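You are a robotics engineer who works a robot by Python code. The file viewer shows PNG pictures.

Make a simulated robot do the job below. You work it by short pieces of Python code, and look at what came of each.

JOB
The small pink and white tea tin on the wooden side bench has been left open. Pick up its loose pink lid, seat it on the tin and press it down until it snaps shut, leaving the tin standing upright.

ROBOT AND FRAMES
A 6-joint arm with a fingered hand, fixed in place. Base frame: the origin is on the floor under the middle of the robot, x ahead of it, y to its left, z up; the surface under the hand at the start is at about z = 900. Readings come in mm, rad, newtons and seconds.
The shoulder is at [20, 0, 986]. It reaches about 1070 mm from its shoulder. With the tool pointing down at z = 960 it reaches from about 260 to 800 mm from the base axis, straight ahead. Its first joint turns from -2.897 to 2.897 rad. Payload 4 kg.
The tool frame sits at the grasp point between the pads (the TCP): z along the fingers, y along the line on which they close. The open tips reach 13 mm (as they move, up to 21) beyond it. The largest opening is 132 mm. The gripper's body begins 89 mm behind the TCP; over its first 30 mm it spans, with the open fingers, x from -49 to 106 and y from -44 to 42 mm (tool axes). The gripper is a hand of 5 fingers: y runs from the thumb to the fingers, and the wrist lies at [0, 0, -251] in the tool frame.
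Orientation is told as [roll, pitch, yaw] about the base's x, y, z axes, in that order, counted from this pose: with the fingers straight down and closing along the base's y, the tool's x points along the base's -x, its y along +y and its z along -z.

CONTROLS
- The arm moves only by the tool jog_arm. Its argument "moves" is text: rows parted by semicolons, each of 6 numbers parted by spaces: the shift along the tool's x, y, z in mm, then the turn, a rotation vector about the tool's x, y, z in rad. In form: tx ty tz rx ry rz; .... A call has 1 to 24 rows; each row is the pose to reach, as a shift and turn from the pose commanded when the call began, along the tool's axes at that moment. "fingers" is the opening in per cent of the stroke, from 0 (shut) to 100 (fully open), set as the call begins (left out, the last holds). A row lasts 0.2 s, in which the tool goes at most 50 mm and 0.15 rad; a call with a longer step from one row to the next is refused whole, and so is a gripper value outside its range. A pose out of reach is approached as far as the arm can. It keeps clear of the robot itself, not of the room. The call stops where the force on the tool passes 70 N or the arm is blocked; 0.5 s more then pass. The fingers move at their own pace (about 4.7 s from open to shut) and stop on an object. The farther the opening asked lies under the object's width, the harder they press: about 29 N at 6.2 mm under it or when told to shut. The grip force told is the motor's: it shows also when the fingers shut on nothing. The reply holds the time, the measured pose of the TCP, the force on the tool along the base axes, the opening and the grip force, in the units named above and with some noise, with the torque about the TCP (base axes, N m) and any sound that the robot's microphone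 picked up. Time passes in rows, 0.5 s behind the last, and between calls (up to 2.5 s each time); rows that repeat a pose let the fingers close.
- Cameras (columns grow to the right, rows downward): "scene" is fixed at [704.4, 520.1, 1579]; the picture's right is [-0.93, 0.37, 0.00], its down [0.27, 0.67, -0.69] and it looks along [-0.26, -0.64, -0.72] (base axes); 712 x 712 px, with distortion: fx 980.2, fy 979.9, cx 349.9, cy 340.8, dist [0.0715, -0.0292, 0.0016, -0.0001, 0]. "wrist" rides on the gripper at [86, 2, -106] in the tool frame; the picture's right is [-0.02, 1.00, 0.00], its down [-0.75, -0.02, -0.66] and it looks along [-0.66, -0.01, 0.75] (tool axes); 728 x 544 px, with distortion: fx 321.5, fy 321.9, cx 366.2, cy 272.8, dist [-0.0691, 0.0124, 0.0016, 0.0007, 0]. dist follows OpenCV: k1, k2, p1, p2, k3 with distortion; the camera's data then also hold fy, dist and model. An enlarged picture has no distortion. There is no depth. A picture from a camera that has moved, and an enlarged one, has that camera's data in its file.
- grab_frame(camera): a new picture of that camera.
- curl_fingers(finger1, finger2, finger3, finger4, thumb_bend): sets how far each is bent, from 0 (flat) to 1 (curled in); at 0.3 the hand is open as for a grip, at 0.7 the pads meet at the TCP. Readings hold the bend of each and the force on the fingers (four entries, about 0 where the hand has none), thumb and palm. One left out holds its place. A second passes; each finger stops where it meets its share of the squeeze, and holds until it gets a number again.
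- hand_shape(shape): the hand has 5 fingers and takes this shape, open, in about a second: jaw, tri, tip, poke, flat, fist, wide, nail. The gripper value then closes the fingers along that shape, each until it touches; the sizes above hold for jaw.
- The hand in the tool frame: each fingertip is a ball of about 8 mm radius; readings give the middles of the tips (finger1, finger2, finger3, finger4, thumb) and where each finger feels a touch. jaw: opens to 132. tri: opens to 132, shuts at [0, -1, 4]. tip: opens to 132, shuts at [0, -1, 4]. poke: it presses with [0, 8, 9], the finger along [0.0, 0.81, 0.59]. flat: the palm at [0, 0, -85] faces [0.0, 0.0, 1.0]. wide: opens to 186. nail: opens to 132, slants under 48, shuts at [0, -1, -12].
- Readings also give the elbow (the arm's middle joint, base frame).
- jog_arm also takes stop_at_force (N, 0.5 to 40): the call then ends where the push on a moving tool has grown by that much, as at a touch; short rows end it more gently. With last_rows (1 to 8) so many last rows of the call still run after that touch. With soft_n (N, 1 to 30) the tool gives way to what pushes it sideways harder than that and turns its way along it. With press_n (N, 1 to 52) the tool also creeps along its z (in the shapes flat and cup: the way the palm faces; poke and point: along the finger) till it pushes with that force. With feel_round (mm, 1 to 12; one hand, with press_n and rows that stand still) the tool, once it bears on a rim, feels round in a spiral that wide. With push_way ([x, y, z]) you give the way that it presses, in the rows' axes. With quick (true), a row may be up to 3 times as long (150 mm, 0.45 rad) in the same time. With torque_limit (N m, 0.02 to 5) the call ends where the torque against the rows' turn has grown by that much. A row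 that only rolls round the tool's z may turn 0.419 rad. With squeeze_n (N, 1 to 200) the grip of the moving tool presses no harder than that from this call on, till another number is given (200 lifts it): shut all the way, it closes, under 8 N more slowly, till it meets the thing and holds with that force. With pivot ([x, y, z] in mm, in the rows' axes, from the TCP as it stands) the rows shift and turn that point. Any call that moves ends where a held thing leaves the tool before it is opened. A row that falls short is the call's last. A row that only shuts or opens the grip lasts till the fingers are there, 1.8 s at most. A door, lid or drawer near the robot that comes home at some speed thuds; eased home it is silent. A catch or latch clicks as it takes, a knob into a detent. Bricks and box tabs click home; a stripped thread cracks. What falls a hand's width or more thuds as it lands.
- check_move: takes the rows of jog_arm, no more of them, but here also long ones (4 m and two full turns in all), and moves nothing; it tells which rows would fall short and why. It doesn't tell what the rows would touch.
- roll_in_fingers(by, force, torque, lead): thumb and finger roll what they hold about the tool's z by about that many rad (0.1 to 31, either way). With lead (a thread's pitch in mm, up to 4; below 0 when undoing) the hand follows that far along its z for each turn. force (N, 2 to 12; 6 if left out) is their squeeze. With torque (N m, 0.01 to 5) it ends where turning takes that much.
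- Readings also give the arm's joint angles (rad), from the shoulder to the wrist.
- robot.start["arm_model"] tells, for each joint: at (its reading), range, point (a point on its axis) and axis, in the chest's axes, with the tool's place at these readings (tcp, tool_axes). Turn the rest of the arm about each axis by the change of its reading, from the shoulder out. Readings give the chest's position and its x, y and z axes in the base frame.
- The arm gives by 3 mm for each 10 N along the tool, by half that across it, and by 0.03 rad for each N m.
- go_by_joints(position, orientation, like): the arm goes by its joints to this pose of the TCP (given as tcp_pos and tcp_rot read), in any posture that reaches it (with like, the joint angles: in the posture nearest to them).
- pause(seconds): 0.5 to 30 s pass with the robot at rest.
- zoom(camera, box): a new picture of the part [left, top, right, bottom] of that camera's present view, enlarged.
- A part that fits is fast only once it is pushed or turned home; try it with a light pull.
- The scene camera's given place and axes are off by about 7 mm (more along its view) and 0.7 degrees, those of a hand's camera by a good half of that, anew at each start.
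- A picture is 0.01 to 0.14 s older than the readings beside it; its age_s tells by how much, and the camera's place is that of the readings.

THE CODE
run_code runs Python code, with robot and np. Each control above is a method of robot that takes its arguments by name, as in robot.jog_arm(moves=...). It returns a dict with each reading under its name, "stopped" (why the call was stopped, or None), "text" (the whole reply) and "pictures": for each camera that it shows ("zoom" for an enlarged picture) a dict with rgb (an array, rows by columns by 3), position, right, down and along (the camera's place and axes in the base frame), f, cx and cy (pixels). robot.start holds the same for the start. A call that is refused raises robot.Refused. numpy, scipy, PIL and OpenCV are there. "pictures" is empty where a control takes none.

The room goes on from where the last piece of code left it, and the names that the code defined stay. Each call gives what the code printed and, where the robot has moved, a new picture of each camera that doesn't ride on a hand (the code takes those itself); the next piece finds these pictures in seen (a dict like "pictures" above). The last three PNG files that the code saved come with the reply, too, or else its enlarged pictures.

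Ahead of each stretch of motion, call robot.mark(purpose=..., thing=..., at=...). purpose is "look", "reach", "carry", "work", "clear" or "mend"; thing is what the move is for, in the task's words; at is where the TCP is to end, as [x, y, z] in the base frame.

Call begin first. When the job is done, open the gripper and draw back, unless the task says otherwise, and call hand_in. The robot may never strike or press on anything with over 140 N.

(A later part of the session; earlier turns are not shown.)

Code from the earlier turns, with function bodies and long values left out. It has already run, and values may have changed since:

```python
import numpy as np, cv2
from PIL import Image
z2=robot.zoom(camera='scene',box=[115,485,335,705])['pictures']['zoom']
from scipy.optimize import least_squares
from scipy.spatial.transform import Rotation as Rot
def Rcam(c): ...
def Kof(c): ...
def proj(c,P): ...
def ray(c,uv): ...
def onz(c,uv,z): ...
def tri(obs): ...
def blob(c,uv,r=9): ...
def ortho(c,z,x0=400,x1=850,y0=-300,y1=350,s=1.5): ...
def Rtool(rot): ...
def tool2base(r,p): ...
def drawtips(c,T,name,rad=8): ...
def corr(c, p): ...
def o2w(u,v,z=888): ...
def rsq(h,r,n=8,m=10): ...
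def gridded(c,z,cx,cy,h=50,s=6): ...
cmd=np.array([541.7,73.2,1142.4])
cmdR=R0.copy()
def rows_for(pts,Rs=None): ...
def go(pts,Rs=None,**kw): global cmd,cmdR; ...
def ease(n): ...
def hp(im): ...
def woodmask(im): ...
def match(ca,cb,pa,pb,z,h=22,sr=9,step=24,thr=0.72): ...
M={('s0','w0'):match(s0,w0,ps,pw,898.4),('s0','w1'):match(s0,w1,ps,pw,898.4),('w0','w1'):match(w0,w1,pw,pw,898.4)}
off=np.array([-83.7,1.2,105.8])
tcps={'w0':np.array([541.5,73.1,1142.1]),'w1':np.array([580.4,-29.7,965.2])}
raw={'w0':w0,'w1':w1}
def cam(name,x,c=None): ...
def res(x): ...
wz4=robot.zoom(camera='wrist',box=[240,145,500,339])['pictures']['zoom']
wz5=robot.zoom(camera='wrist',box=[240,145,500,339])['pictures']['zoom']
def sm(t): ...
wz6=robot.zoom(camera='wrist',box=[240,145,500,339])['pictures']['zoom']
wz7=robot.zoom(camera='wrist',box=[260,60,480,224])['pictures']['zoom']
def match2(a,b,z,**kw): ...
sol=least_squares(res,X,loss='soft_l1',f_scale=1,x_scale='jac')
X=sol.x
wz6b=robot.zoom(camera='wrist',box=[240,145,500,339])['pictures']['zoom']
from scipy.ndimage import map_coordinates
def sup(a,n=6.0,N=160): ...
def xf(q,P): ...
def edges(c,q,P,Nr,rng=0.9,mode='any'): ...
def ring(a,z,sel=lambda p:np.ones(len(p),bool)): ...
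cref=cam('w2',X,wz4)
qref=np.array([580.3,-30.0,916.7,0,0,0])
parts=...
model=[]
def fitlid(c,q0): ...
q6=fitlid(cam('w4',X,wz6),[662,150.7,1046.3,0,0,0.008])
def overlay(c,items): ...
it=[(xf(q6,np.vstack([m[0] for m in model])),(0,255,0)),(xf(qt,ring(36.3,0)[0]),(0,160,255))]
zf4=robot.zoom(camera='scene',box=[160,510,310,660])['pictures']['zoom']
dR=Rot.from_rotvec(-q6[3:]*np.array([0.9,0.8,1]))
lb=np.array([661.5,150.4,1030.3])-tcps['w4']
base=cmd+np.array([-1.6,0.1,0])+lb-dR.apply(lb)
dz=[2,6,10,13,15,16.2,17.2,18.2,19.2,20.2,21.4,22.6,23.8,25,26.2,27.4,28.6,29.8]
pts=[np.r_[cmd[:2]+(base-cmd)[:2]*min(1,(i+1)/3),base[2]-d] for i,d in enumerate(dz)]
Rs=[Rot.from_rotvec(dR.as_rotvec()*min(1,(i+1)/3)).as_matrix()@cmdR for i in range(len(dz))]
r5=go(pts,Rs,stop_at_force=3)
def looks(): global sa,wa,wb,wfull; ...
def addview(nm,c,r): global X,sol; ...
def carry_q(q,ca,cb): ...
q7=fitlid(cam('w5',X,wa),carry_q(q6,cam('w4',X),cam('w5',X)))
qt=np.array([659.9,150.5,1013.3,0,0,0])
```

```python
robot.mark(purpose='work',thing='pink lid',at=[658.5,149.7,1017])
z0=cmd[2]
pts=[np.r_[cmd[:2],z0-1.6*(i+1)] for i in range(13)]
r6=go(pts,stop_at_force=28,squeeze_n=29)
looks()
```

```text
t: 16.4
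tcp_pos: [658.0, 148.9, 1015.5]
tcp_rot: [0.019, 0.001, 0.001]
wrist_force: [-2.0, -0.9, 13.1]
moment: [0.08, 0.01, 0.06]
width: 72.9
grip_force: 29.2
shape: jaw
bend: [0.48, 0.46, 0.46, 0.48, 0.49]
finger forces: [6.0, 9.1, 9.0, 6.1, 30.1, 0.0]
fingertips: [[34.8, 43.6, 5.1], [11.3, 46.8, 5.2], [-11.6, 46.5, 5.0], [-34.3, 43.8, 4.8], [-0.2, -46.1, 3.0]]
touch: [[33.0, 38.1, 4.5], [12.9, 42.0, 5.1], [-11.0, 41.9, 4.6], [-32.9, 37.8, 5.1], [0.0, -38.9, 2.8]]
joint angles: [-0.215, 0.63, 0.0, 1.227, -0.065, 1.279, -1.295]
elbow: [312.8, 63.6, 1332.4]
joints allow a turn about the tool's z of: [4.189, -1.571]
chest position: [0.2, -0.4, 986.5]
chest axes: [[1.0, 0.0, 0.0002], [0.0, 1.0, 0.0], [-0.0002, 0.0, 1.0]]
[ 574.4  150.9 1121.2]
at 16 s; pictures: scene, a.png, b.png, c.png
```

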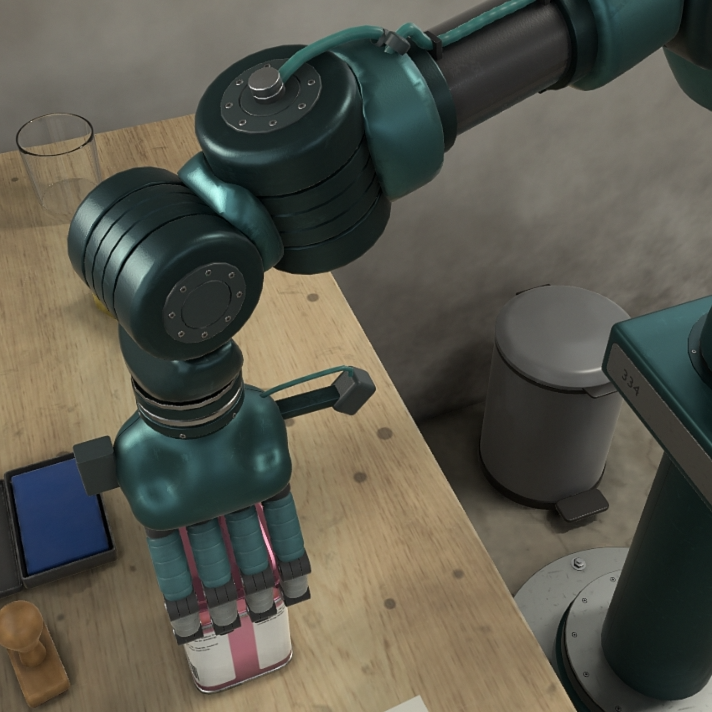

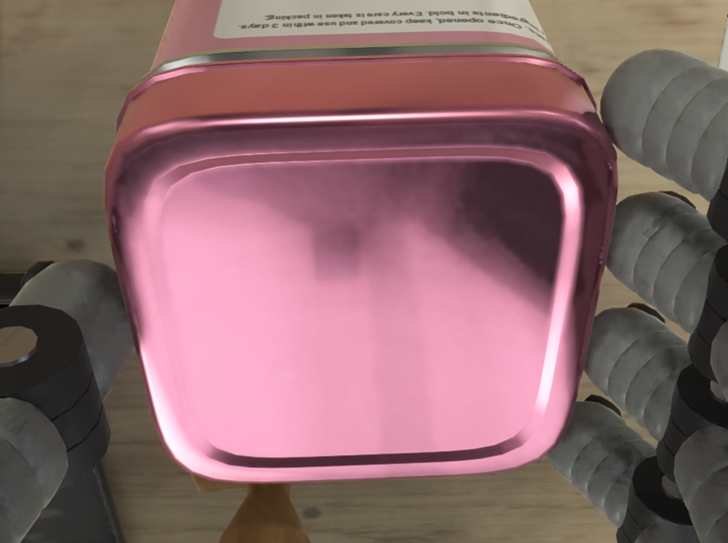

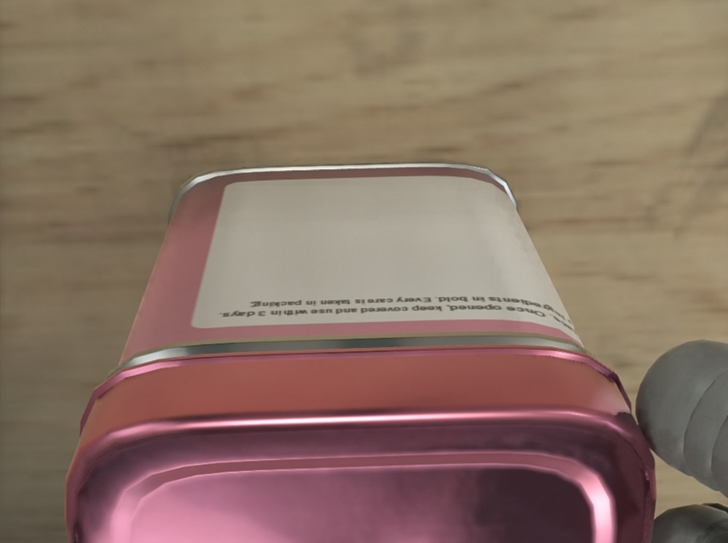

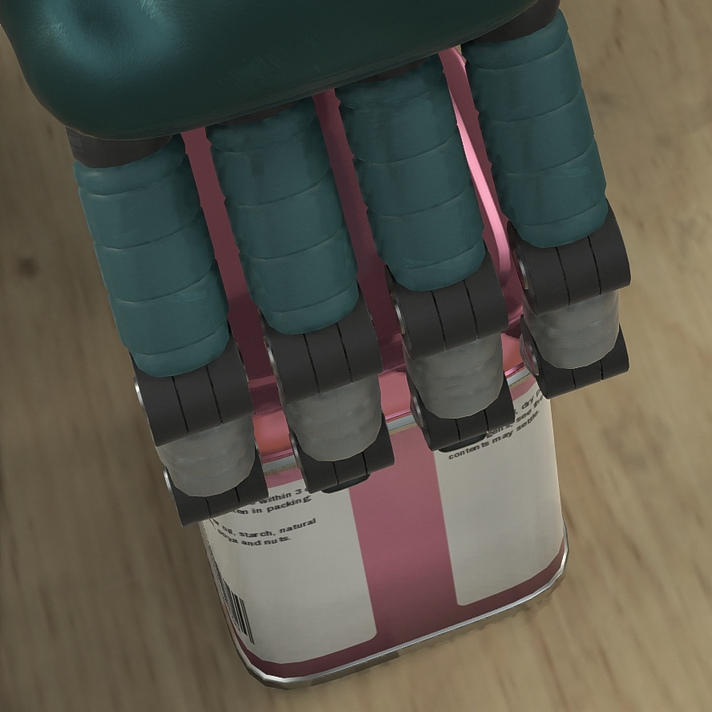

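```python
print({k:v for k,v in r6.items() if k not in('text','pictures')}.keys(), cmd)
addview('w6',wfull,r6)
q8=fitlid(cam('w6',X,wa),carry_q(q7,cam('w5',X),cam('w6',X)))
wa6,wb6,sa6=wa,wb,sa
sb6=robot.zoom(camera='scene',box=[180,560,300,680])['pictures']['zoom']
Image.fromarray(sb6['rgb']).save('b.png')
Image.fromarray(np.hstack([gridded(cam('w4',X,wz7),901,660,150),gridded(cam('w6',X,wb),901,660,150),gridded(cam('w6',X,wb),998.5,660,150)])).save('a.png')
```

```text
dict_keys(['stopped', 't', 'tcp_pos', 'tcp_rot', 'wrist_force', 'moment', 'width', 'grip_force', 'shape', 'bend', 'finger forces', 'fingertips', 'touch', 'joint angles', 'elbow', "joints allow a turn about the tool's z of", 'chest position', 'chest axes']) [ 657.65  150.2  1008.5 ]
[-1.06  0.12 -0.09 -0.27 -0.02  0.06]
[ 658.96  151.52 1015.72] [-0.66  0.19 -0.14] 260 0.288527208061172
at 16 s; pictures: b.png, a.png
```

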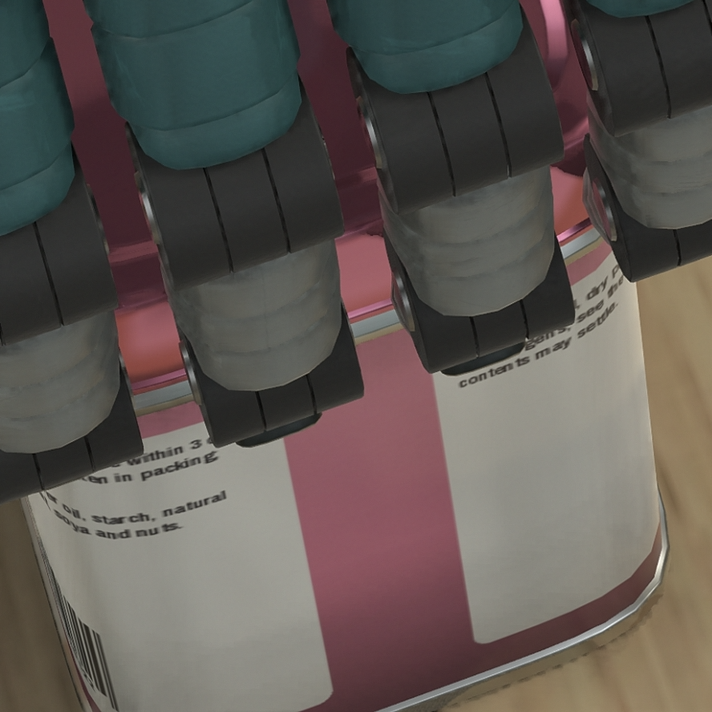

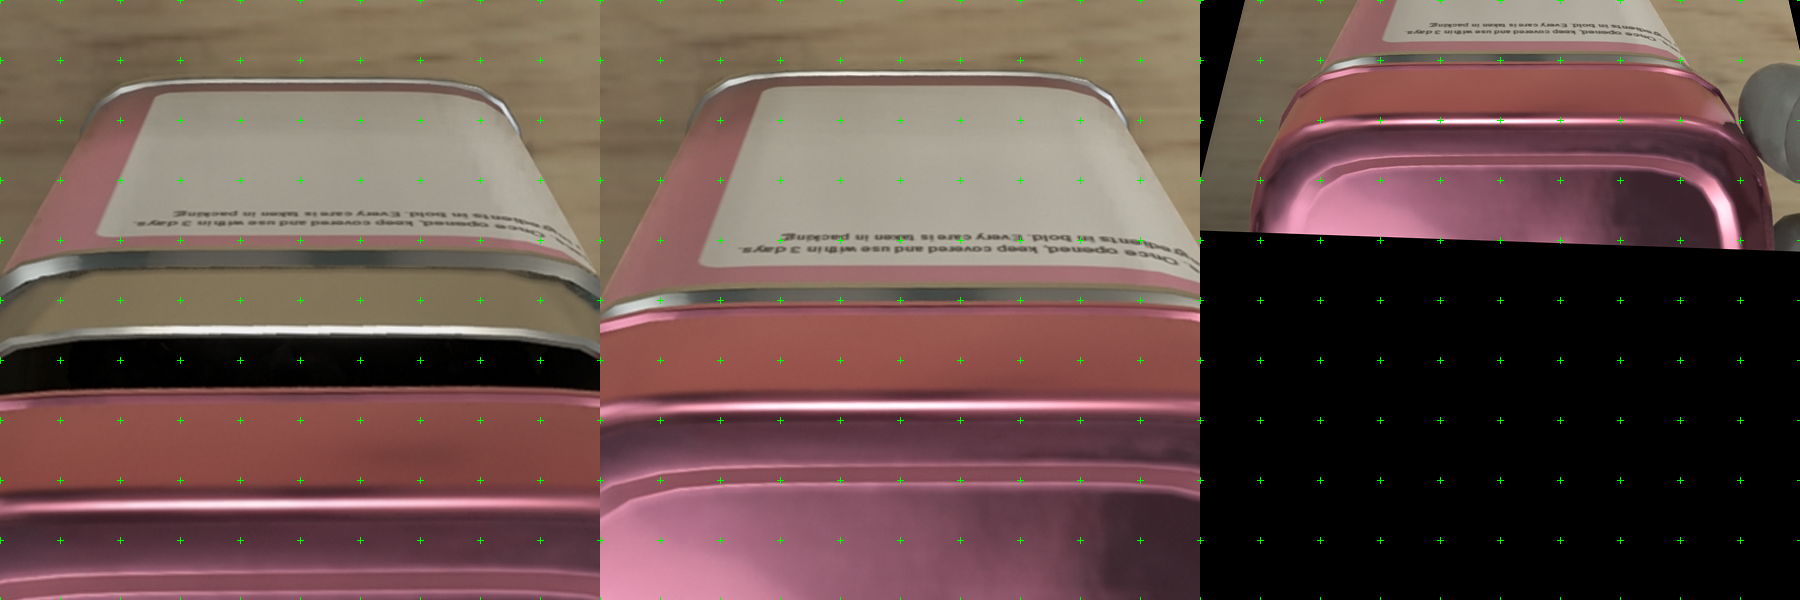

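```python
robot.mark(purpose='work',thing='pink lid',at=[658,149.5,1013])
z0=cmd[2]
pts=[np.r_[cmd[:2],z0-1.3*(i+1)] for i in range(7)];pts+=[pts[-1]]*2
r7=go(pts,stop_at_force=24)
looks()
addview('w7',wfull,r7)
q9=fitlid(cam('w7',X,wa),q8)
```

```text
t: 18.4
tcp_pos: [656.6, 150.4, 1014.2]
tcp_rot: [0.023, -0.003, 0.001]
wrist_force: [-2.3, -0.4, 28.6]
mean force: [-1.47, 0.14, 29.2]
moment: [0.17, 0.01, 0.01]
width: 71.6
grip_force: 27.6
shape: jaw
bend: [0.48, 0.46, 0.46, 0.48, 0.5]
finger forces: [6.1, 8.5, 8.4, 6.9, 29.7, 0.0]
fingertips: [[34.8, 43.6, 5.1], [12.3, 48.1, 4.9], [-11.5, 48.5, 5.5], [-34.3, 43.8, 4.8], [0.0, -45.1, 2.6]]
touch: [[32.7, 37.8, 5.3], [11.6, 41.4, 4.8], [-10.5, 42.2, 5.4], [-33.0, 38.9, 5.3], [-0.3, -38.8, 3.3]]
joint angles: [-0.213, 0.628, 0.0, 1.236, -0.072, 1.267, -1.29]
elbow: [312.4, 64.2, 1328.7]
joints allow a turn about the tool's z of: [4.189, -1.571]
chest position: [-0.0, -0.5, 986.5]
chest axes: [[1.0, 0.0, 0.0004], [0.0, 1.0, 0.0001], [-0.0004, -0.0001, 1.0]]
heard: snap
[ 574.6  149.1 1118.6]
[ 0.06  1.45 -0.87  0.27 -0.33 -0.28]
[ 659.06  151.29 1015.03] [-0.1  -0.02 -0.16] 259 0.2979299201100712
at 18 s; pictures: scene, a.png, b.png, c.png
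```

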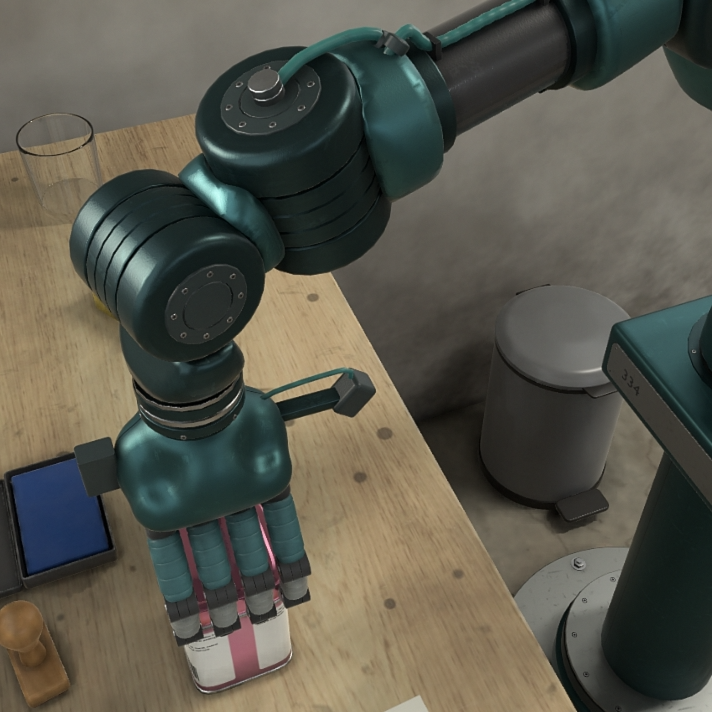

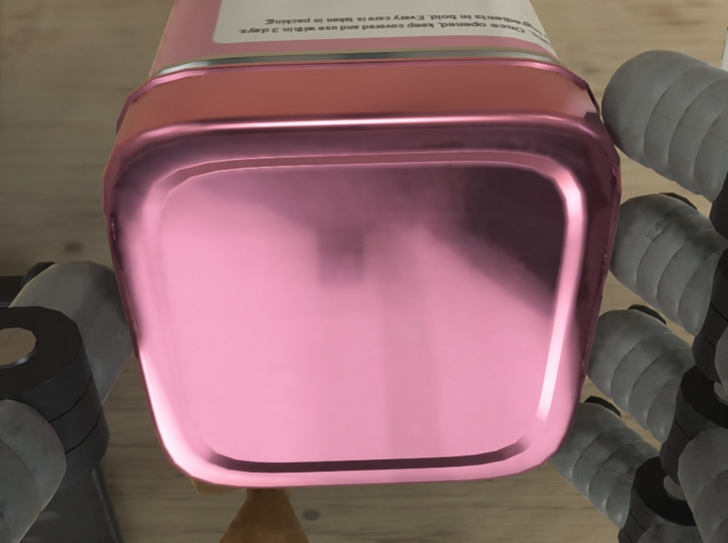

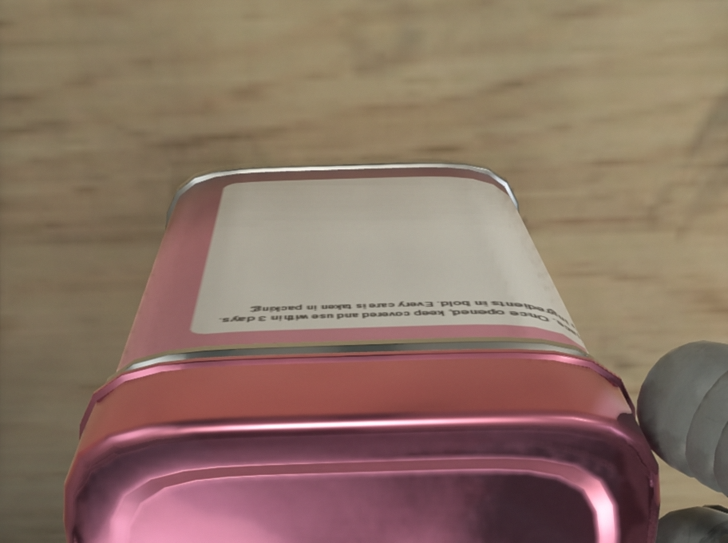

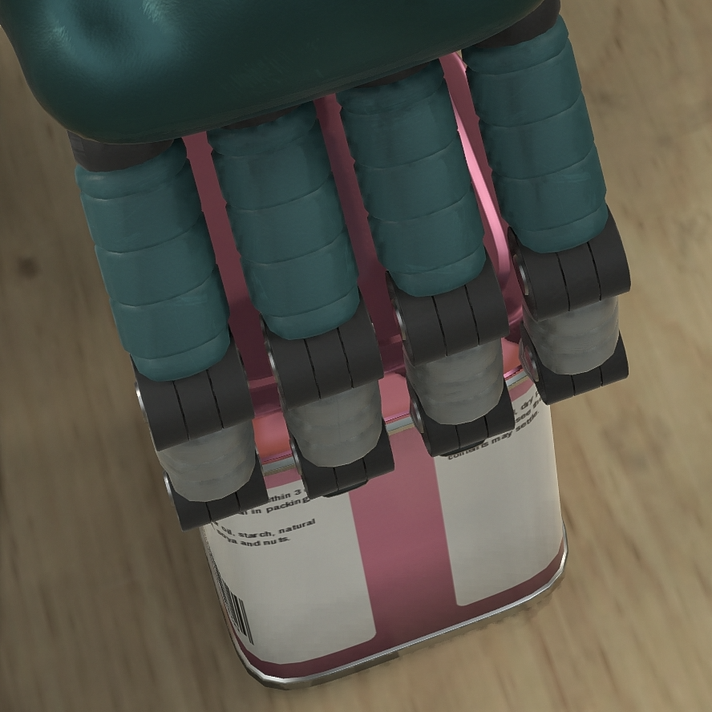

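```python
sa7=sa
robot.mark(purpose='work',thing='pink lid',at=[658,150,1019])
pts=[np.r_[cmd[:2],z] for z in (1002,1007,1012,1015.5,1018,1019.5)]
r8=go(pts)
looks()
addview('w8',wfull,r8)
q10=fitlid(cam('w8',X,wa),carry_q(q9,cam('w7',X),cam('w8',X)))
def shift(a,b,box):
    l,t,r_,bt=box;A=cv2.cvtColor(a['rgb'],cv2.COLOR_RGB2GRAY);B=cv2.cvtColor(b['rgb'],cv2.COLOR_RGB2GRAY)
    m=cv2.matchTemplate(B,A[t:bt,l:r_],cv2.TM_CCOEFF_NORMED);j,i=np.unravel_index(m.argmax(),m.shape);return i-l,j-t,m.max()
print('tin body shift px',shift(sa7,sa,(230,540,560,680)))
```

```text
t: 19.8
tcp_pos: [657.1, 151.2, 1019.7]
tcp_rot: [0.015, 0.006, 0.0]
wrist_force: [-0.9, 0.4, -3.9]
moment: [0.01, -0.02, 0.02]
width: 72.4
grip_force: 29.2
shape: jaw
bend: [0.48, 0.46, 0.46, 0.48, 0.5]
finger forces: [5.7, 7.8, 7.7, 6.3, 27.2, 0.1]
fingertips: [[34.8, 43.6, 5.1], [12.3, 48.1, 4.9], [-11.5, 48.5, 5.5], [-34.3, 43.8, 4.8], [-0.2, -46.0, 2.9]]
touch: [[33.4, 38.1, 4.7], [12.0, 42.0, 5.1], [-11.2, 41.1, 4.6], [-32.7, 38.4, 5.5], [0.1, -39.4, 3.3]]
joint angles: [-0.218, 0.63, 0.0, 1.216, -0.058, 1.297, -1.299]
elbow: [312.2, 66.7, 1330.7]
joints allow a turn about the tool's z of: [4.189, -1.745]
chest position: [0.4, -0.4, 986.5]
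chest axes: [[1.0, 0.0, 0.0], [0.0, 1.0, 0.0], [0.0, 0.0, 1.0]]
[ 574.8  150.6 1125.5]
[ 0.2   0.97 -1.04 -0.1  -0.29 -0.62]
[ 658.52  151.84 1018.99] [-0.4   0.26 -0.18] 257 0.31395755372555256
tin body shift px (np.int64(4), np.int64(-9), np.float32(0.9464302))
at 20 s; pictures: scene, a.png, b.png, c.png
```

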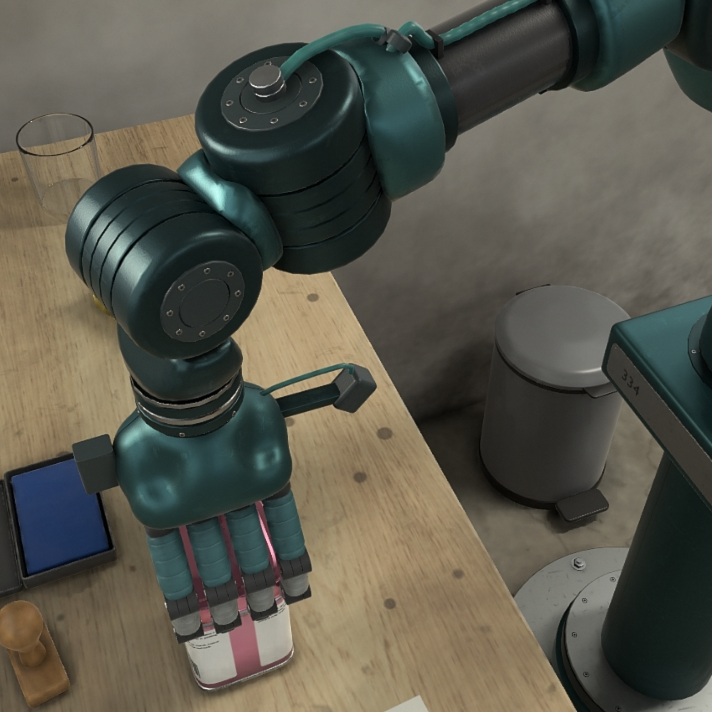

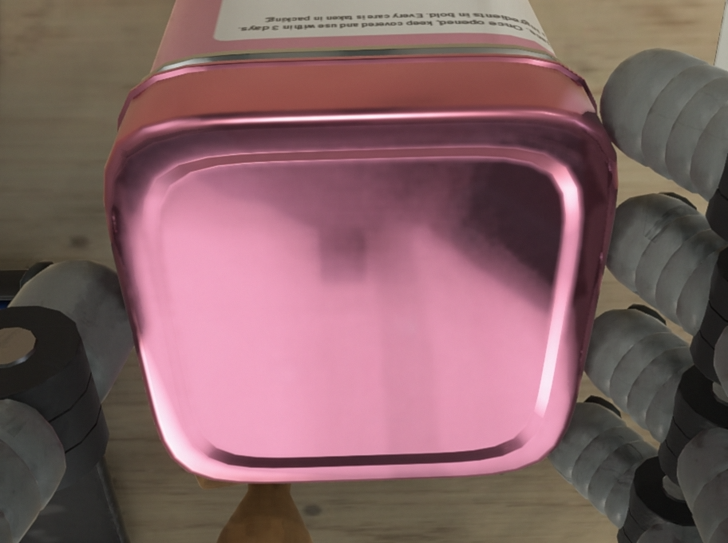

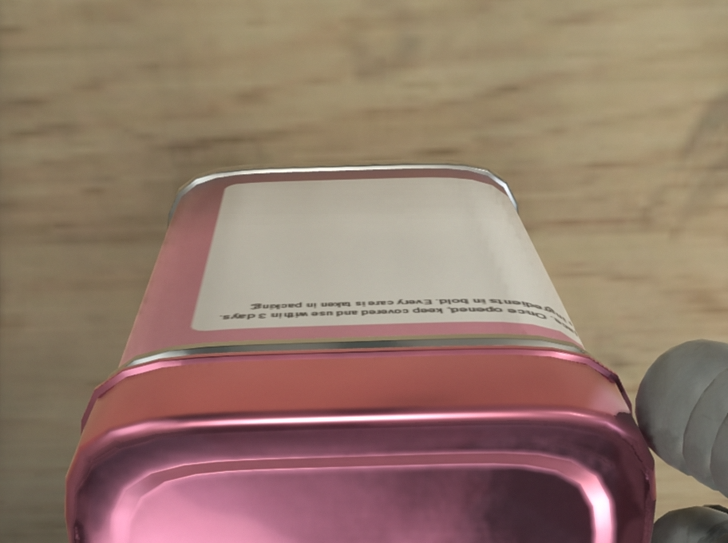

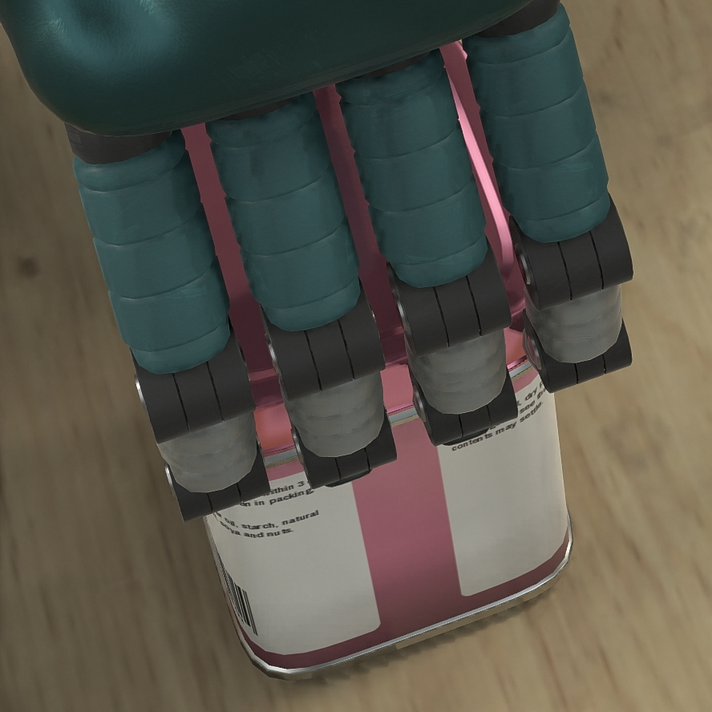

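```python
robot.mark(purpose='carry',thing='tea tin',at=[658,150,1015])
pts=[np.r_[cmd[:2],z] for z in (1018.3,1016.5,1014.8,1013.5)]
r9=go(pts)
if r9['stopped'] is None and r9['wrist_force'][2]>-1.6:
    robot.mark(purpose='clear',thing='tea tin',at=[600,130,1150])
    p0=cmd.copy();tgt=np.array([600,130,1150.]);n=10
    pts=[p0.copy() for _ in range(4)]+[np.r_[p0[:2]+(tgt-p0)[:2]*sm((u-0.3)/0.7),p0[2]+(tgt-p0)[2]*sm(u)] for u in np.arange(1,n+1)/n]
    r10=go(pts,fingers=85)
    sa=robot.zoom(camera='scene',box=[115,480,340,705])['pictures']['zoom'];Image.fromarray(sa['rgb']).save('a.png')
    wfull=robot.grab_frame(camera='wrist')['pictures']['wrist'];Image.fromarray(wfull['rgb']).save('b.png')
    u=proj(wfull,[659,151,980])[0]
    wa=robot.zoom(camera='wrist',box=[int(u[0]-100),int(u[1]-75),int(u[0]+100),int(u[1]+85)])['pictures']['zoom'];Image.fromarray(wa['rgb']).save('c.png')
```

```text
t: 20.9
tcp_pos: [658.7, 149.6, 1013.9]
tcp_rot: [0.017, 0.006, 0.002]
wrist_force: [-1.1, 0.6, 0.6]
moment: [0.08, 0.07, 0.07]
width: 72.4
grip_force: 29.1
shape: jaw
bend: [0.48, 0.46, 0.46, 0.48, 0.5]
finger forces: [5.7, 7.7, 7.6, 6.1, 27.1, 0.0]
fingertips: [[34.8, 43.6, 5.1], [12.3, 48.1, 4.9], [-11.5, 48.5, 5.5], [-34.3, 43.8, 4.8], [-0.2, -46.0, 2.9]]
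touch: [[33.2, 37.3, 5.4], [11.3, 41.6, 5.5], [-10.9, 41.8, 4.7], [-32.5, 38.4, 5.6], [-0.2, -40.5, 2.7]]
joint angles: [-0.216, 0.634, 0.0, 1.22, -0.059, 1.288, -1.299]
elbow: [316.9, 64.9, 1326.3]
joints allow a turn about the tool's z of: [4.189, -1.571]
chest position: [0.4, -0.4, 986.5]
chest axes: [[1.0, 0.0, 0.0], [0.0, 1.0, 0.0], [0.0, 0.0, 1.0]]
t: 25.5
tcp_pos: [601.2, 130.0, 1149.1]
tcp_rot: [0.012, 0.001, 0.0]
wrist_force: [0.0, -0.3, 0.2]
moment: [0.0, 0.0, 0.02]
width: 111.9
grip_force: 0.0
shape: jaw
bend: [0.36, 0.36, 0.36, 0.36, 0.36]
finger forces: [0.0, 0.0, 0.0, 0.0, 0.0, 0.0]
fingertips: [[34.7, 63.8, 6.3], [12.0, 64.1, 5.2], [-11.6, 64.0, 5.1], [-35.4, 64.3, 4.9], [-0.2, -66.3, 2.7]]
joint angles: [-0.166, 0.469, 0.0, 1.136, -0.353, 1.534, -1.054]
elbow: [257.4, 40.2, 1371.9]
joints allow a turn about the tool's z of: [4.189, -2.269]
chest position: [0.4, -0.4, 986.5]
chest axes: [[1.0, 0.0, 0.0], [0.0, 1.0, 0.0], [0.0, 0.0, 1.0]]
at 26 s; pictures: scene, a.png, b.png, c.png
```

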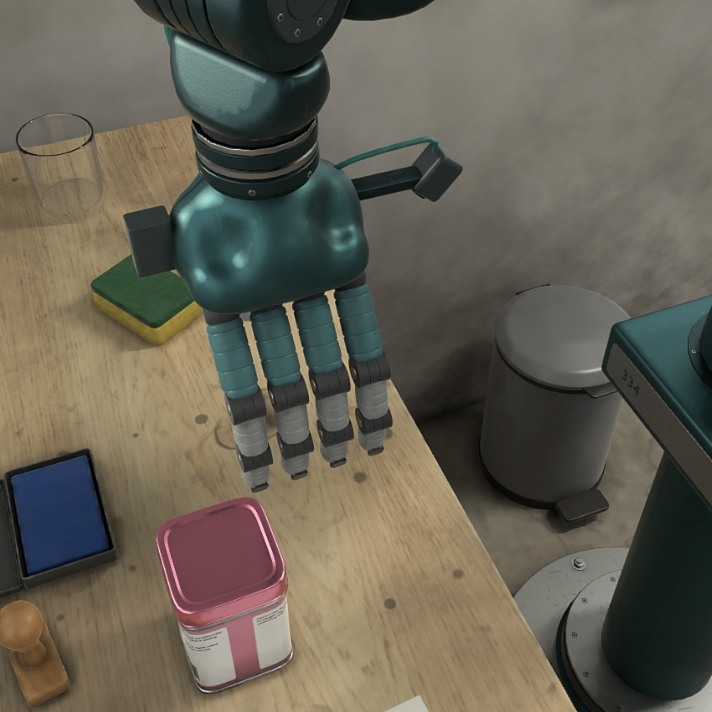

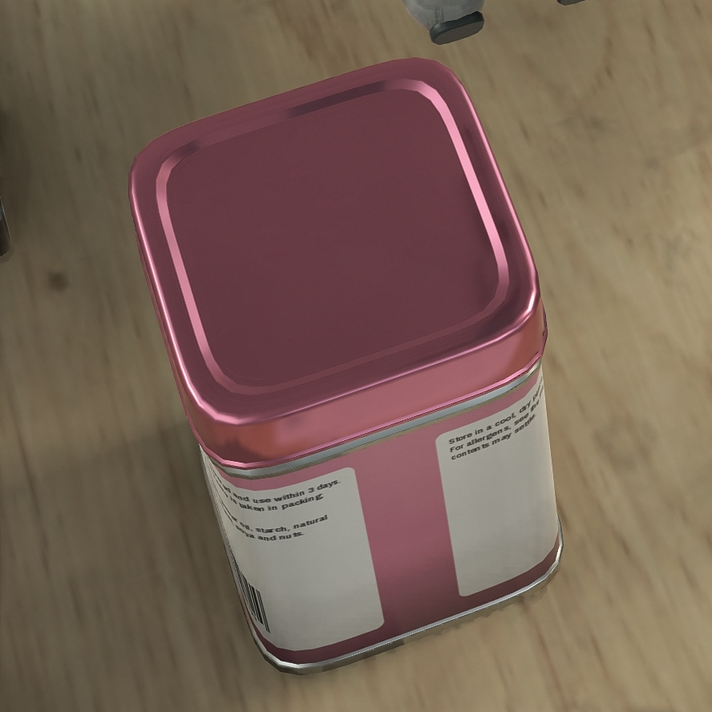

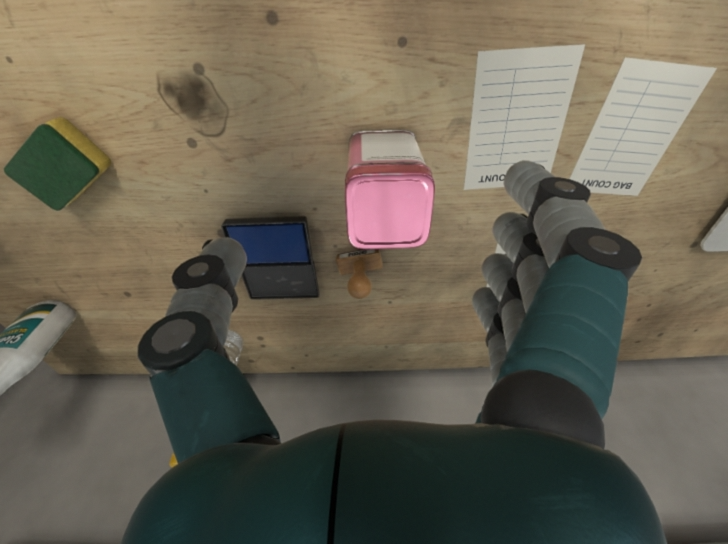

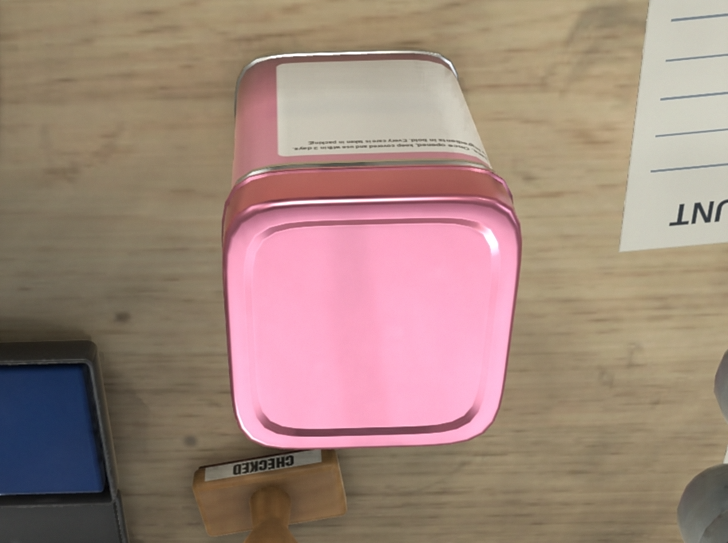

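Request:
hand_in()

```text
Handed in.
```

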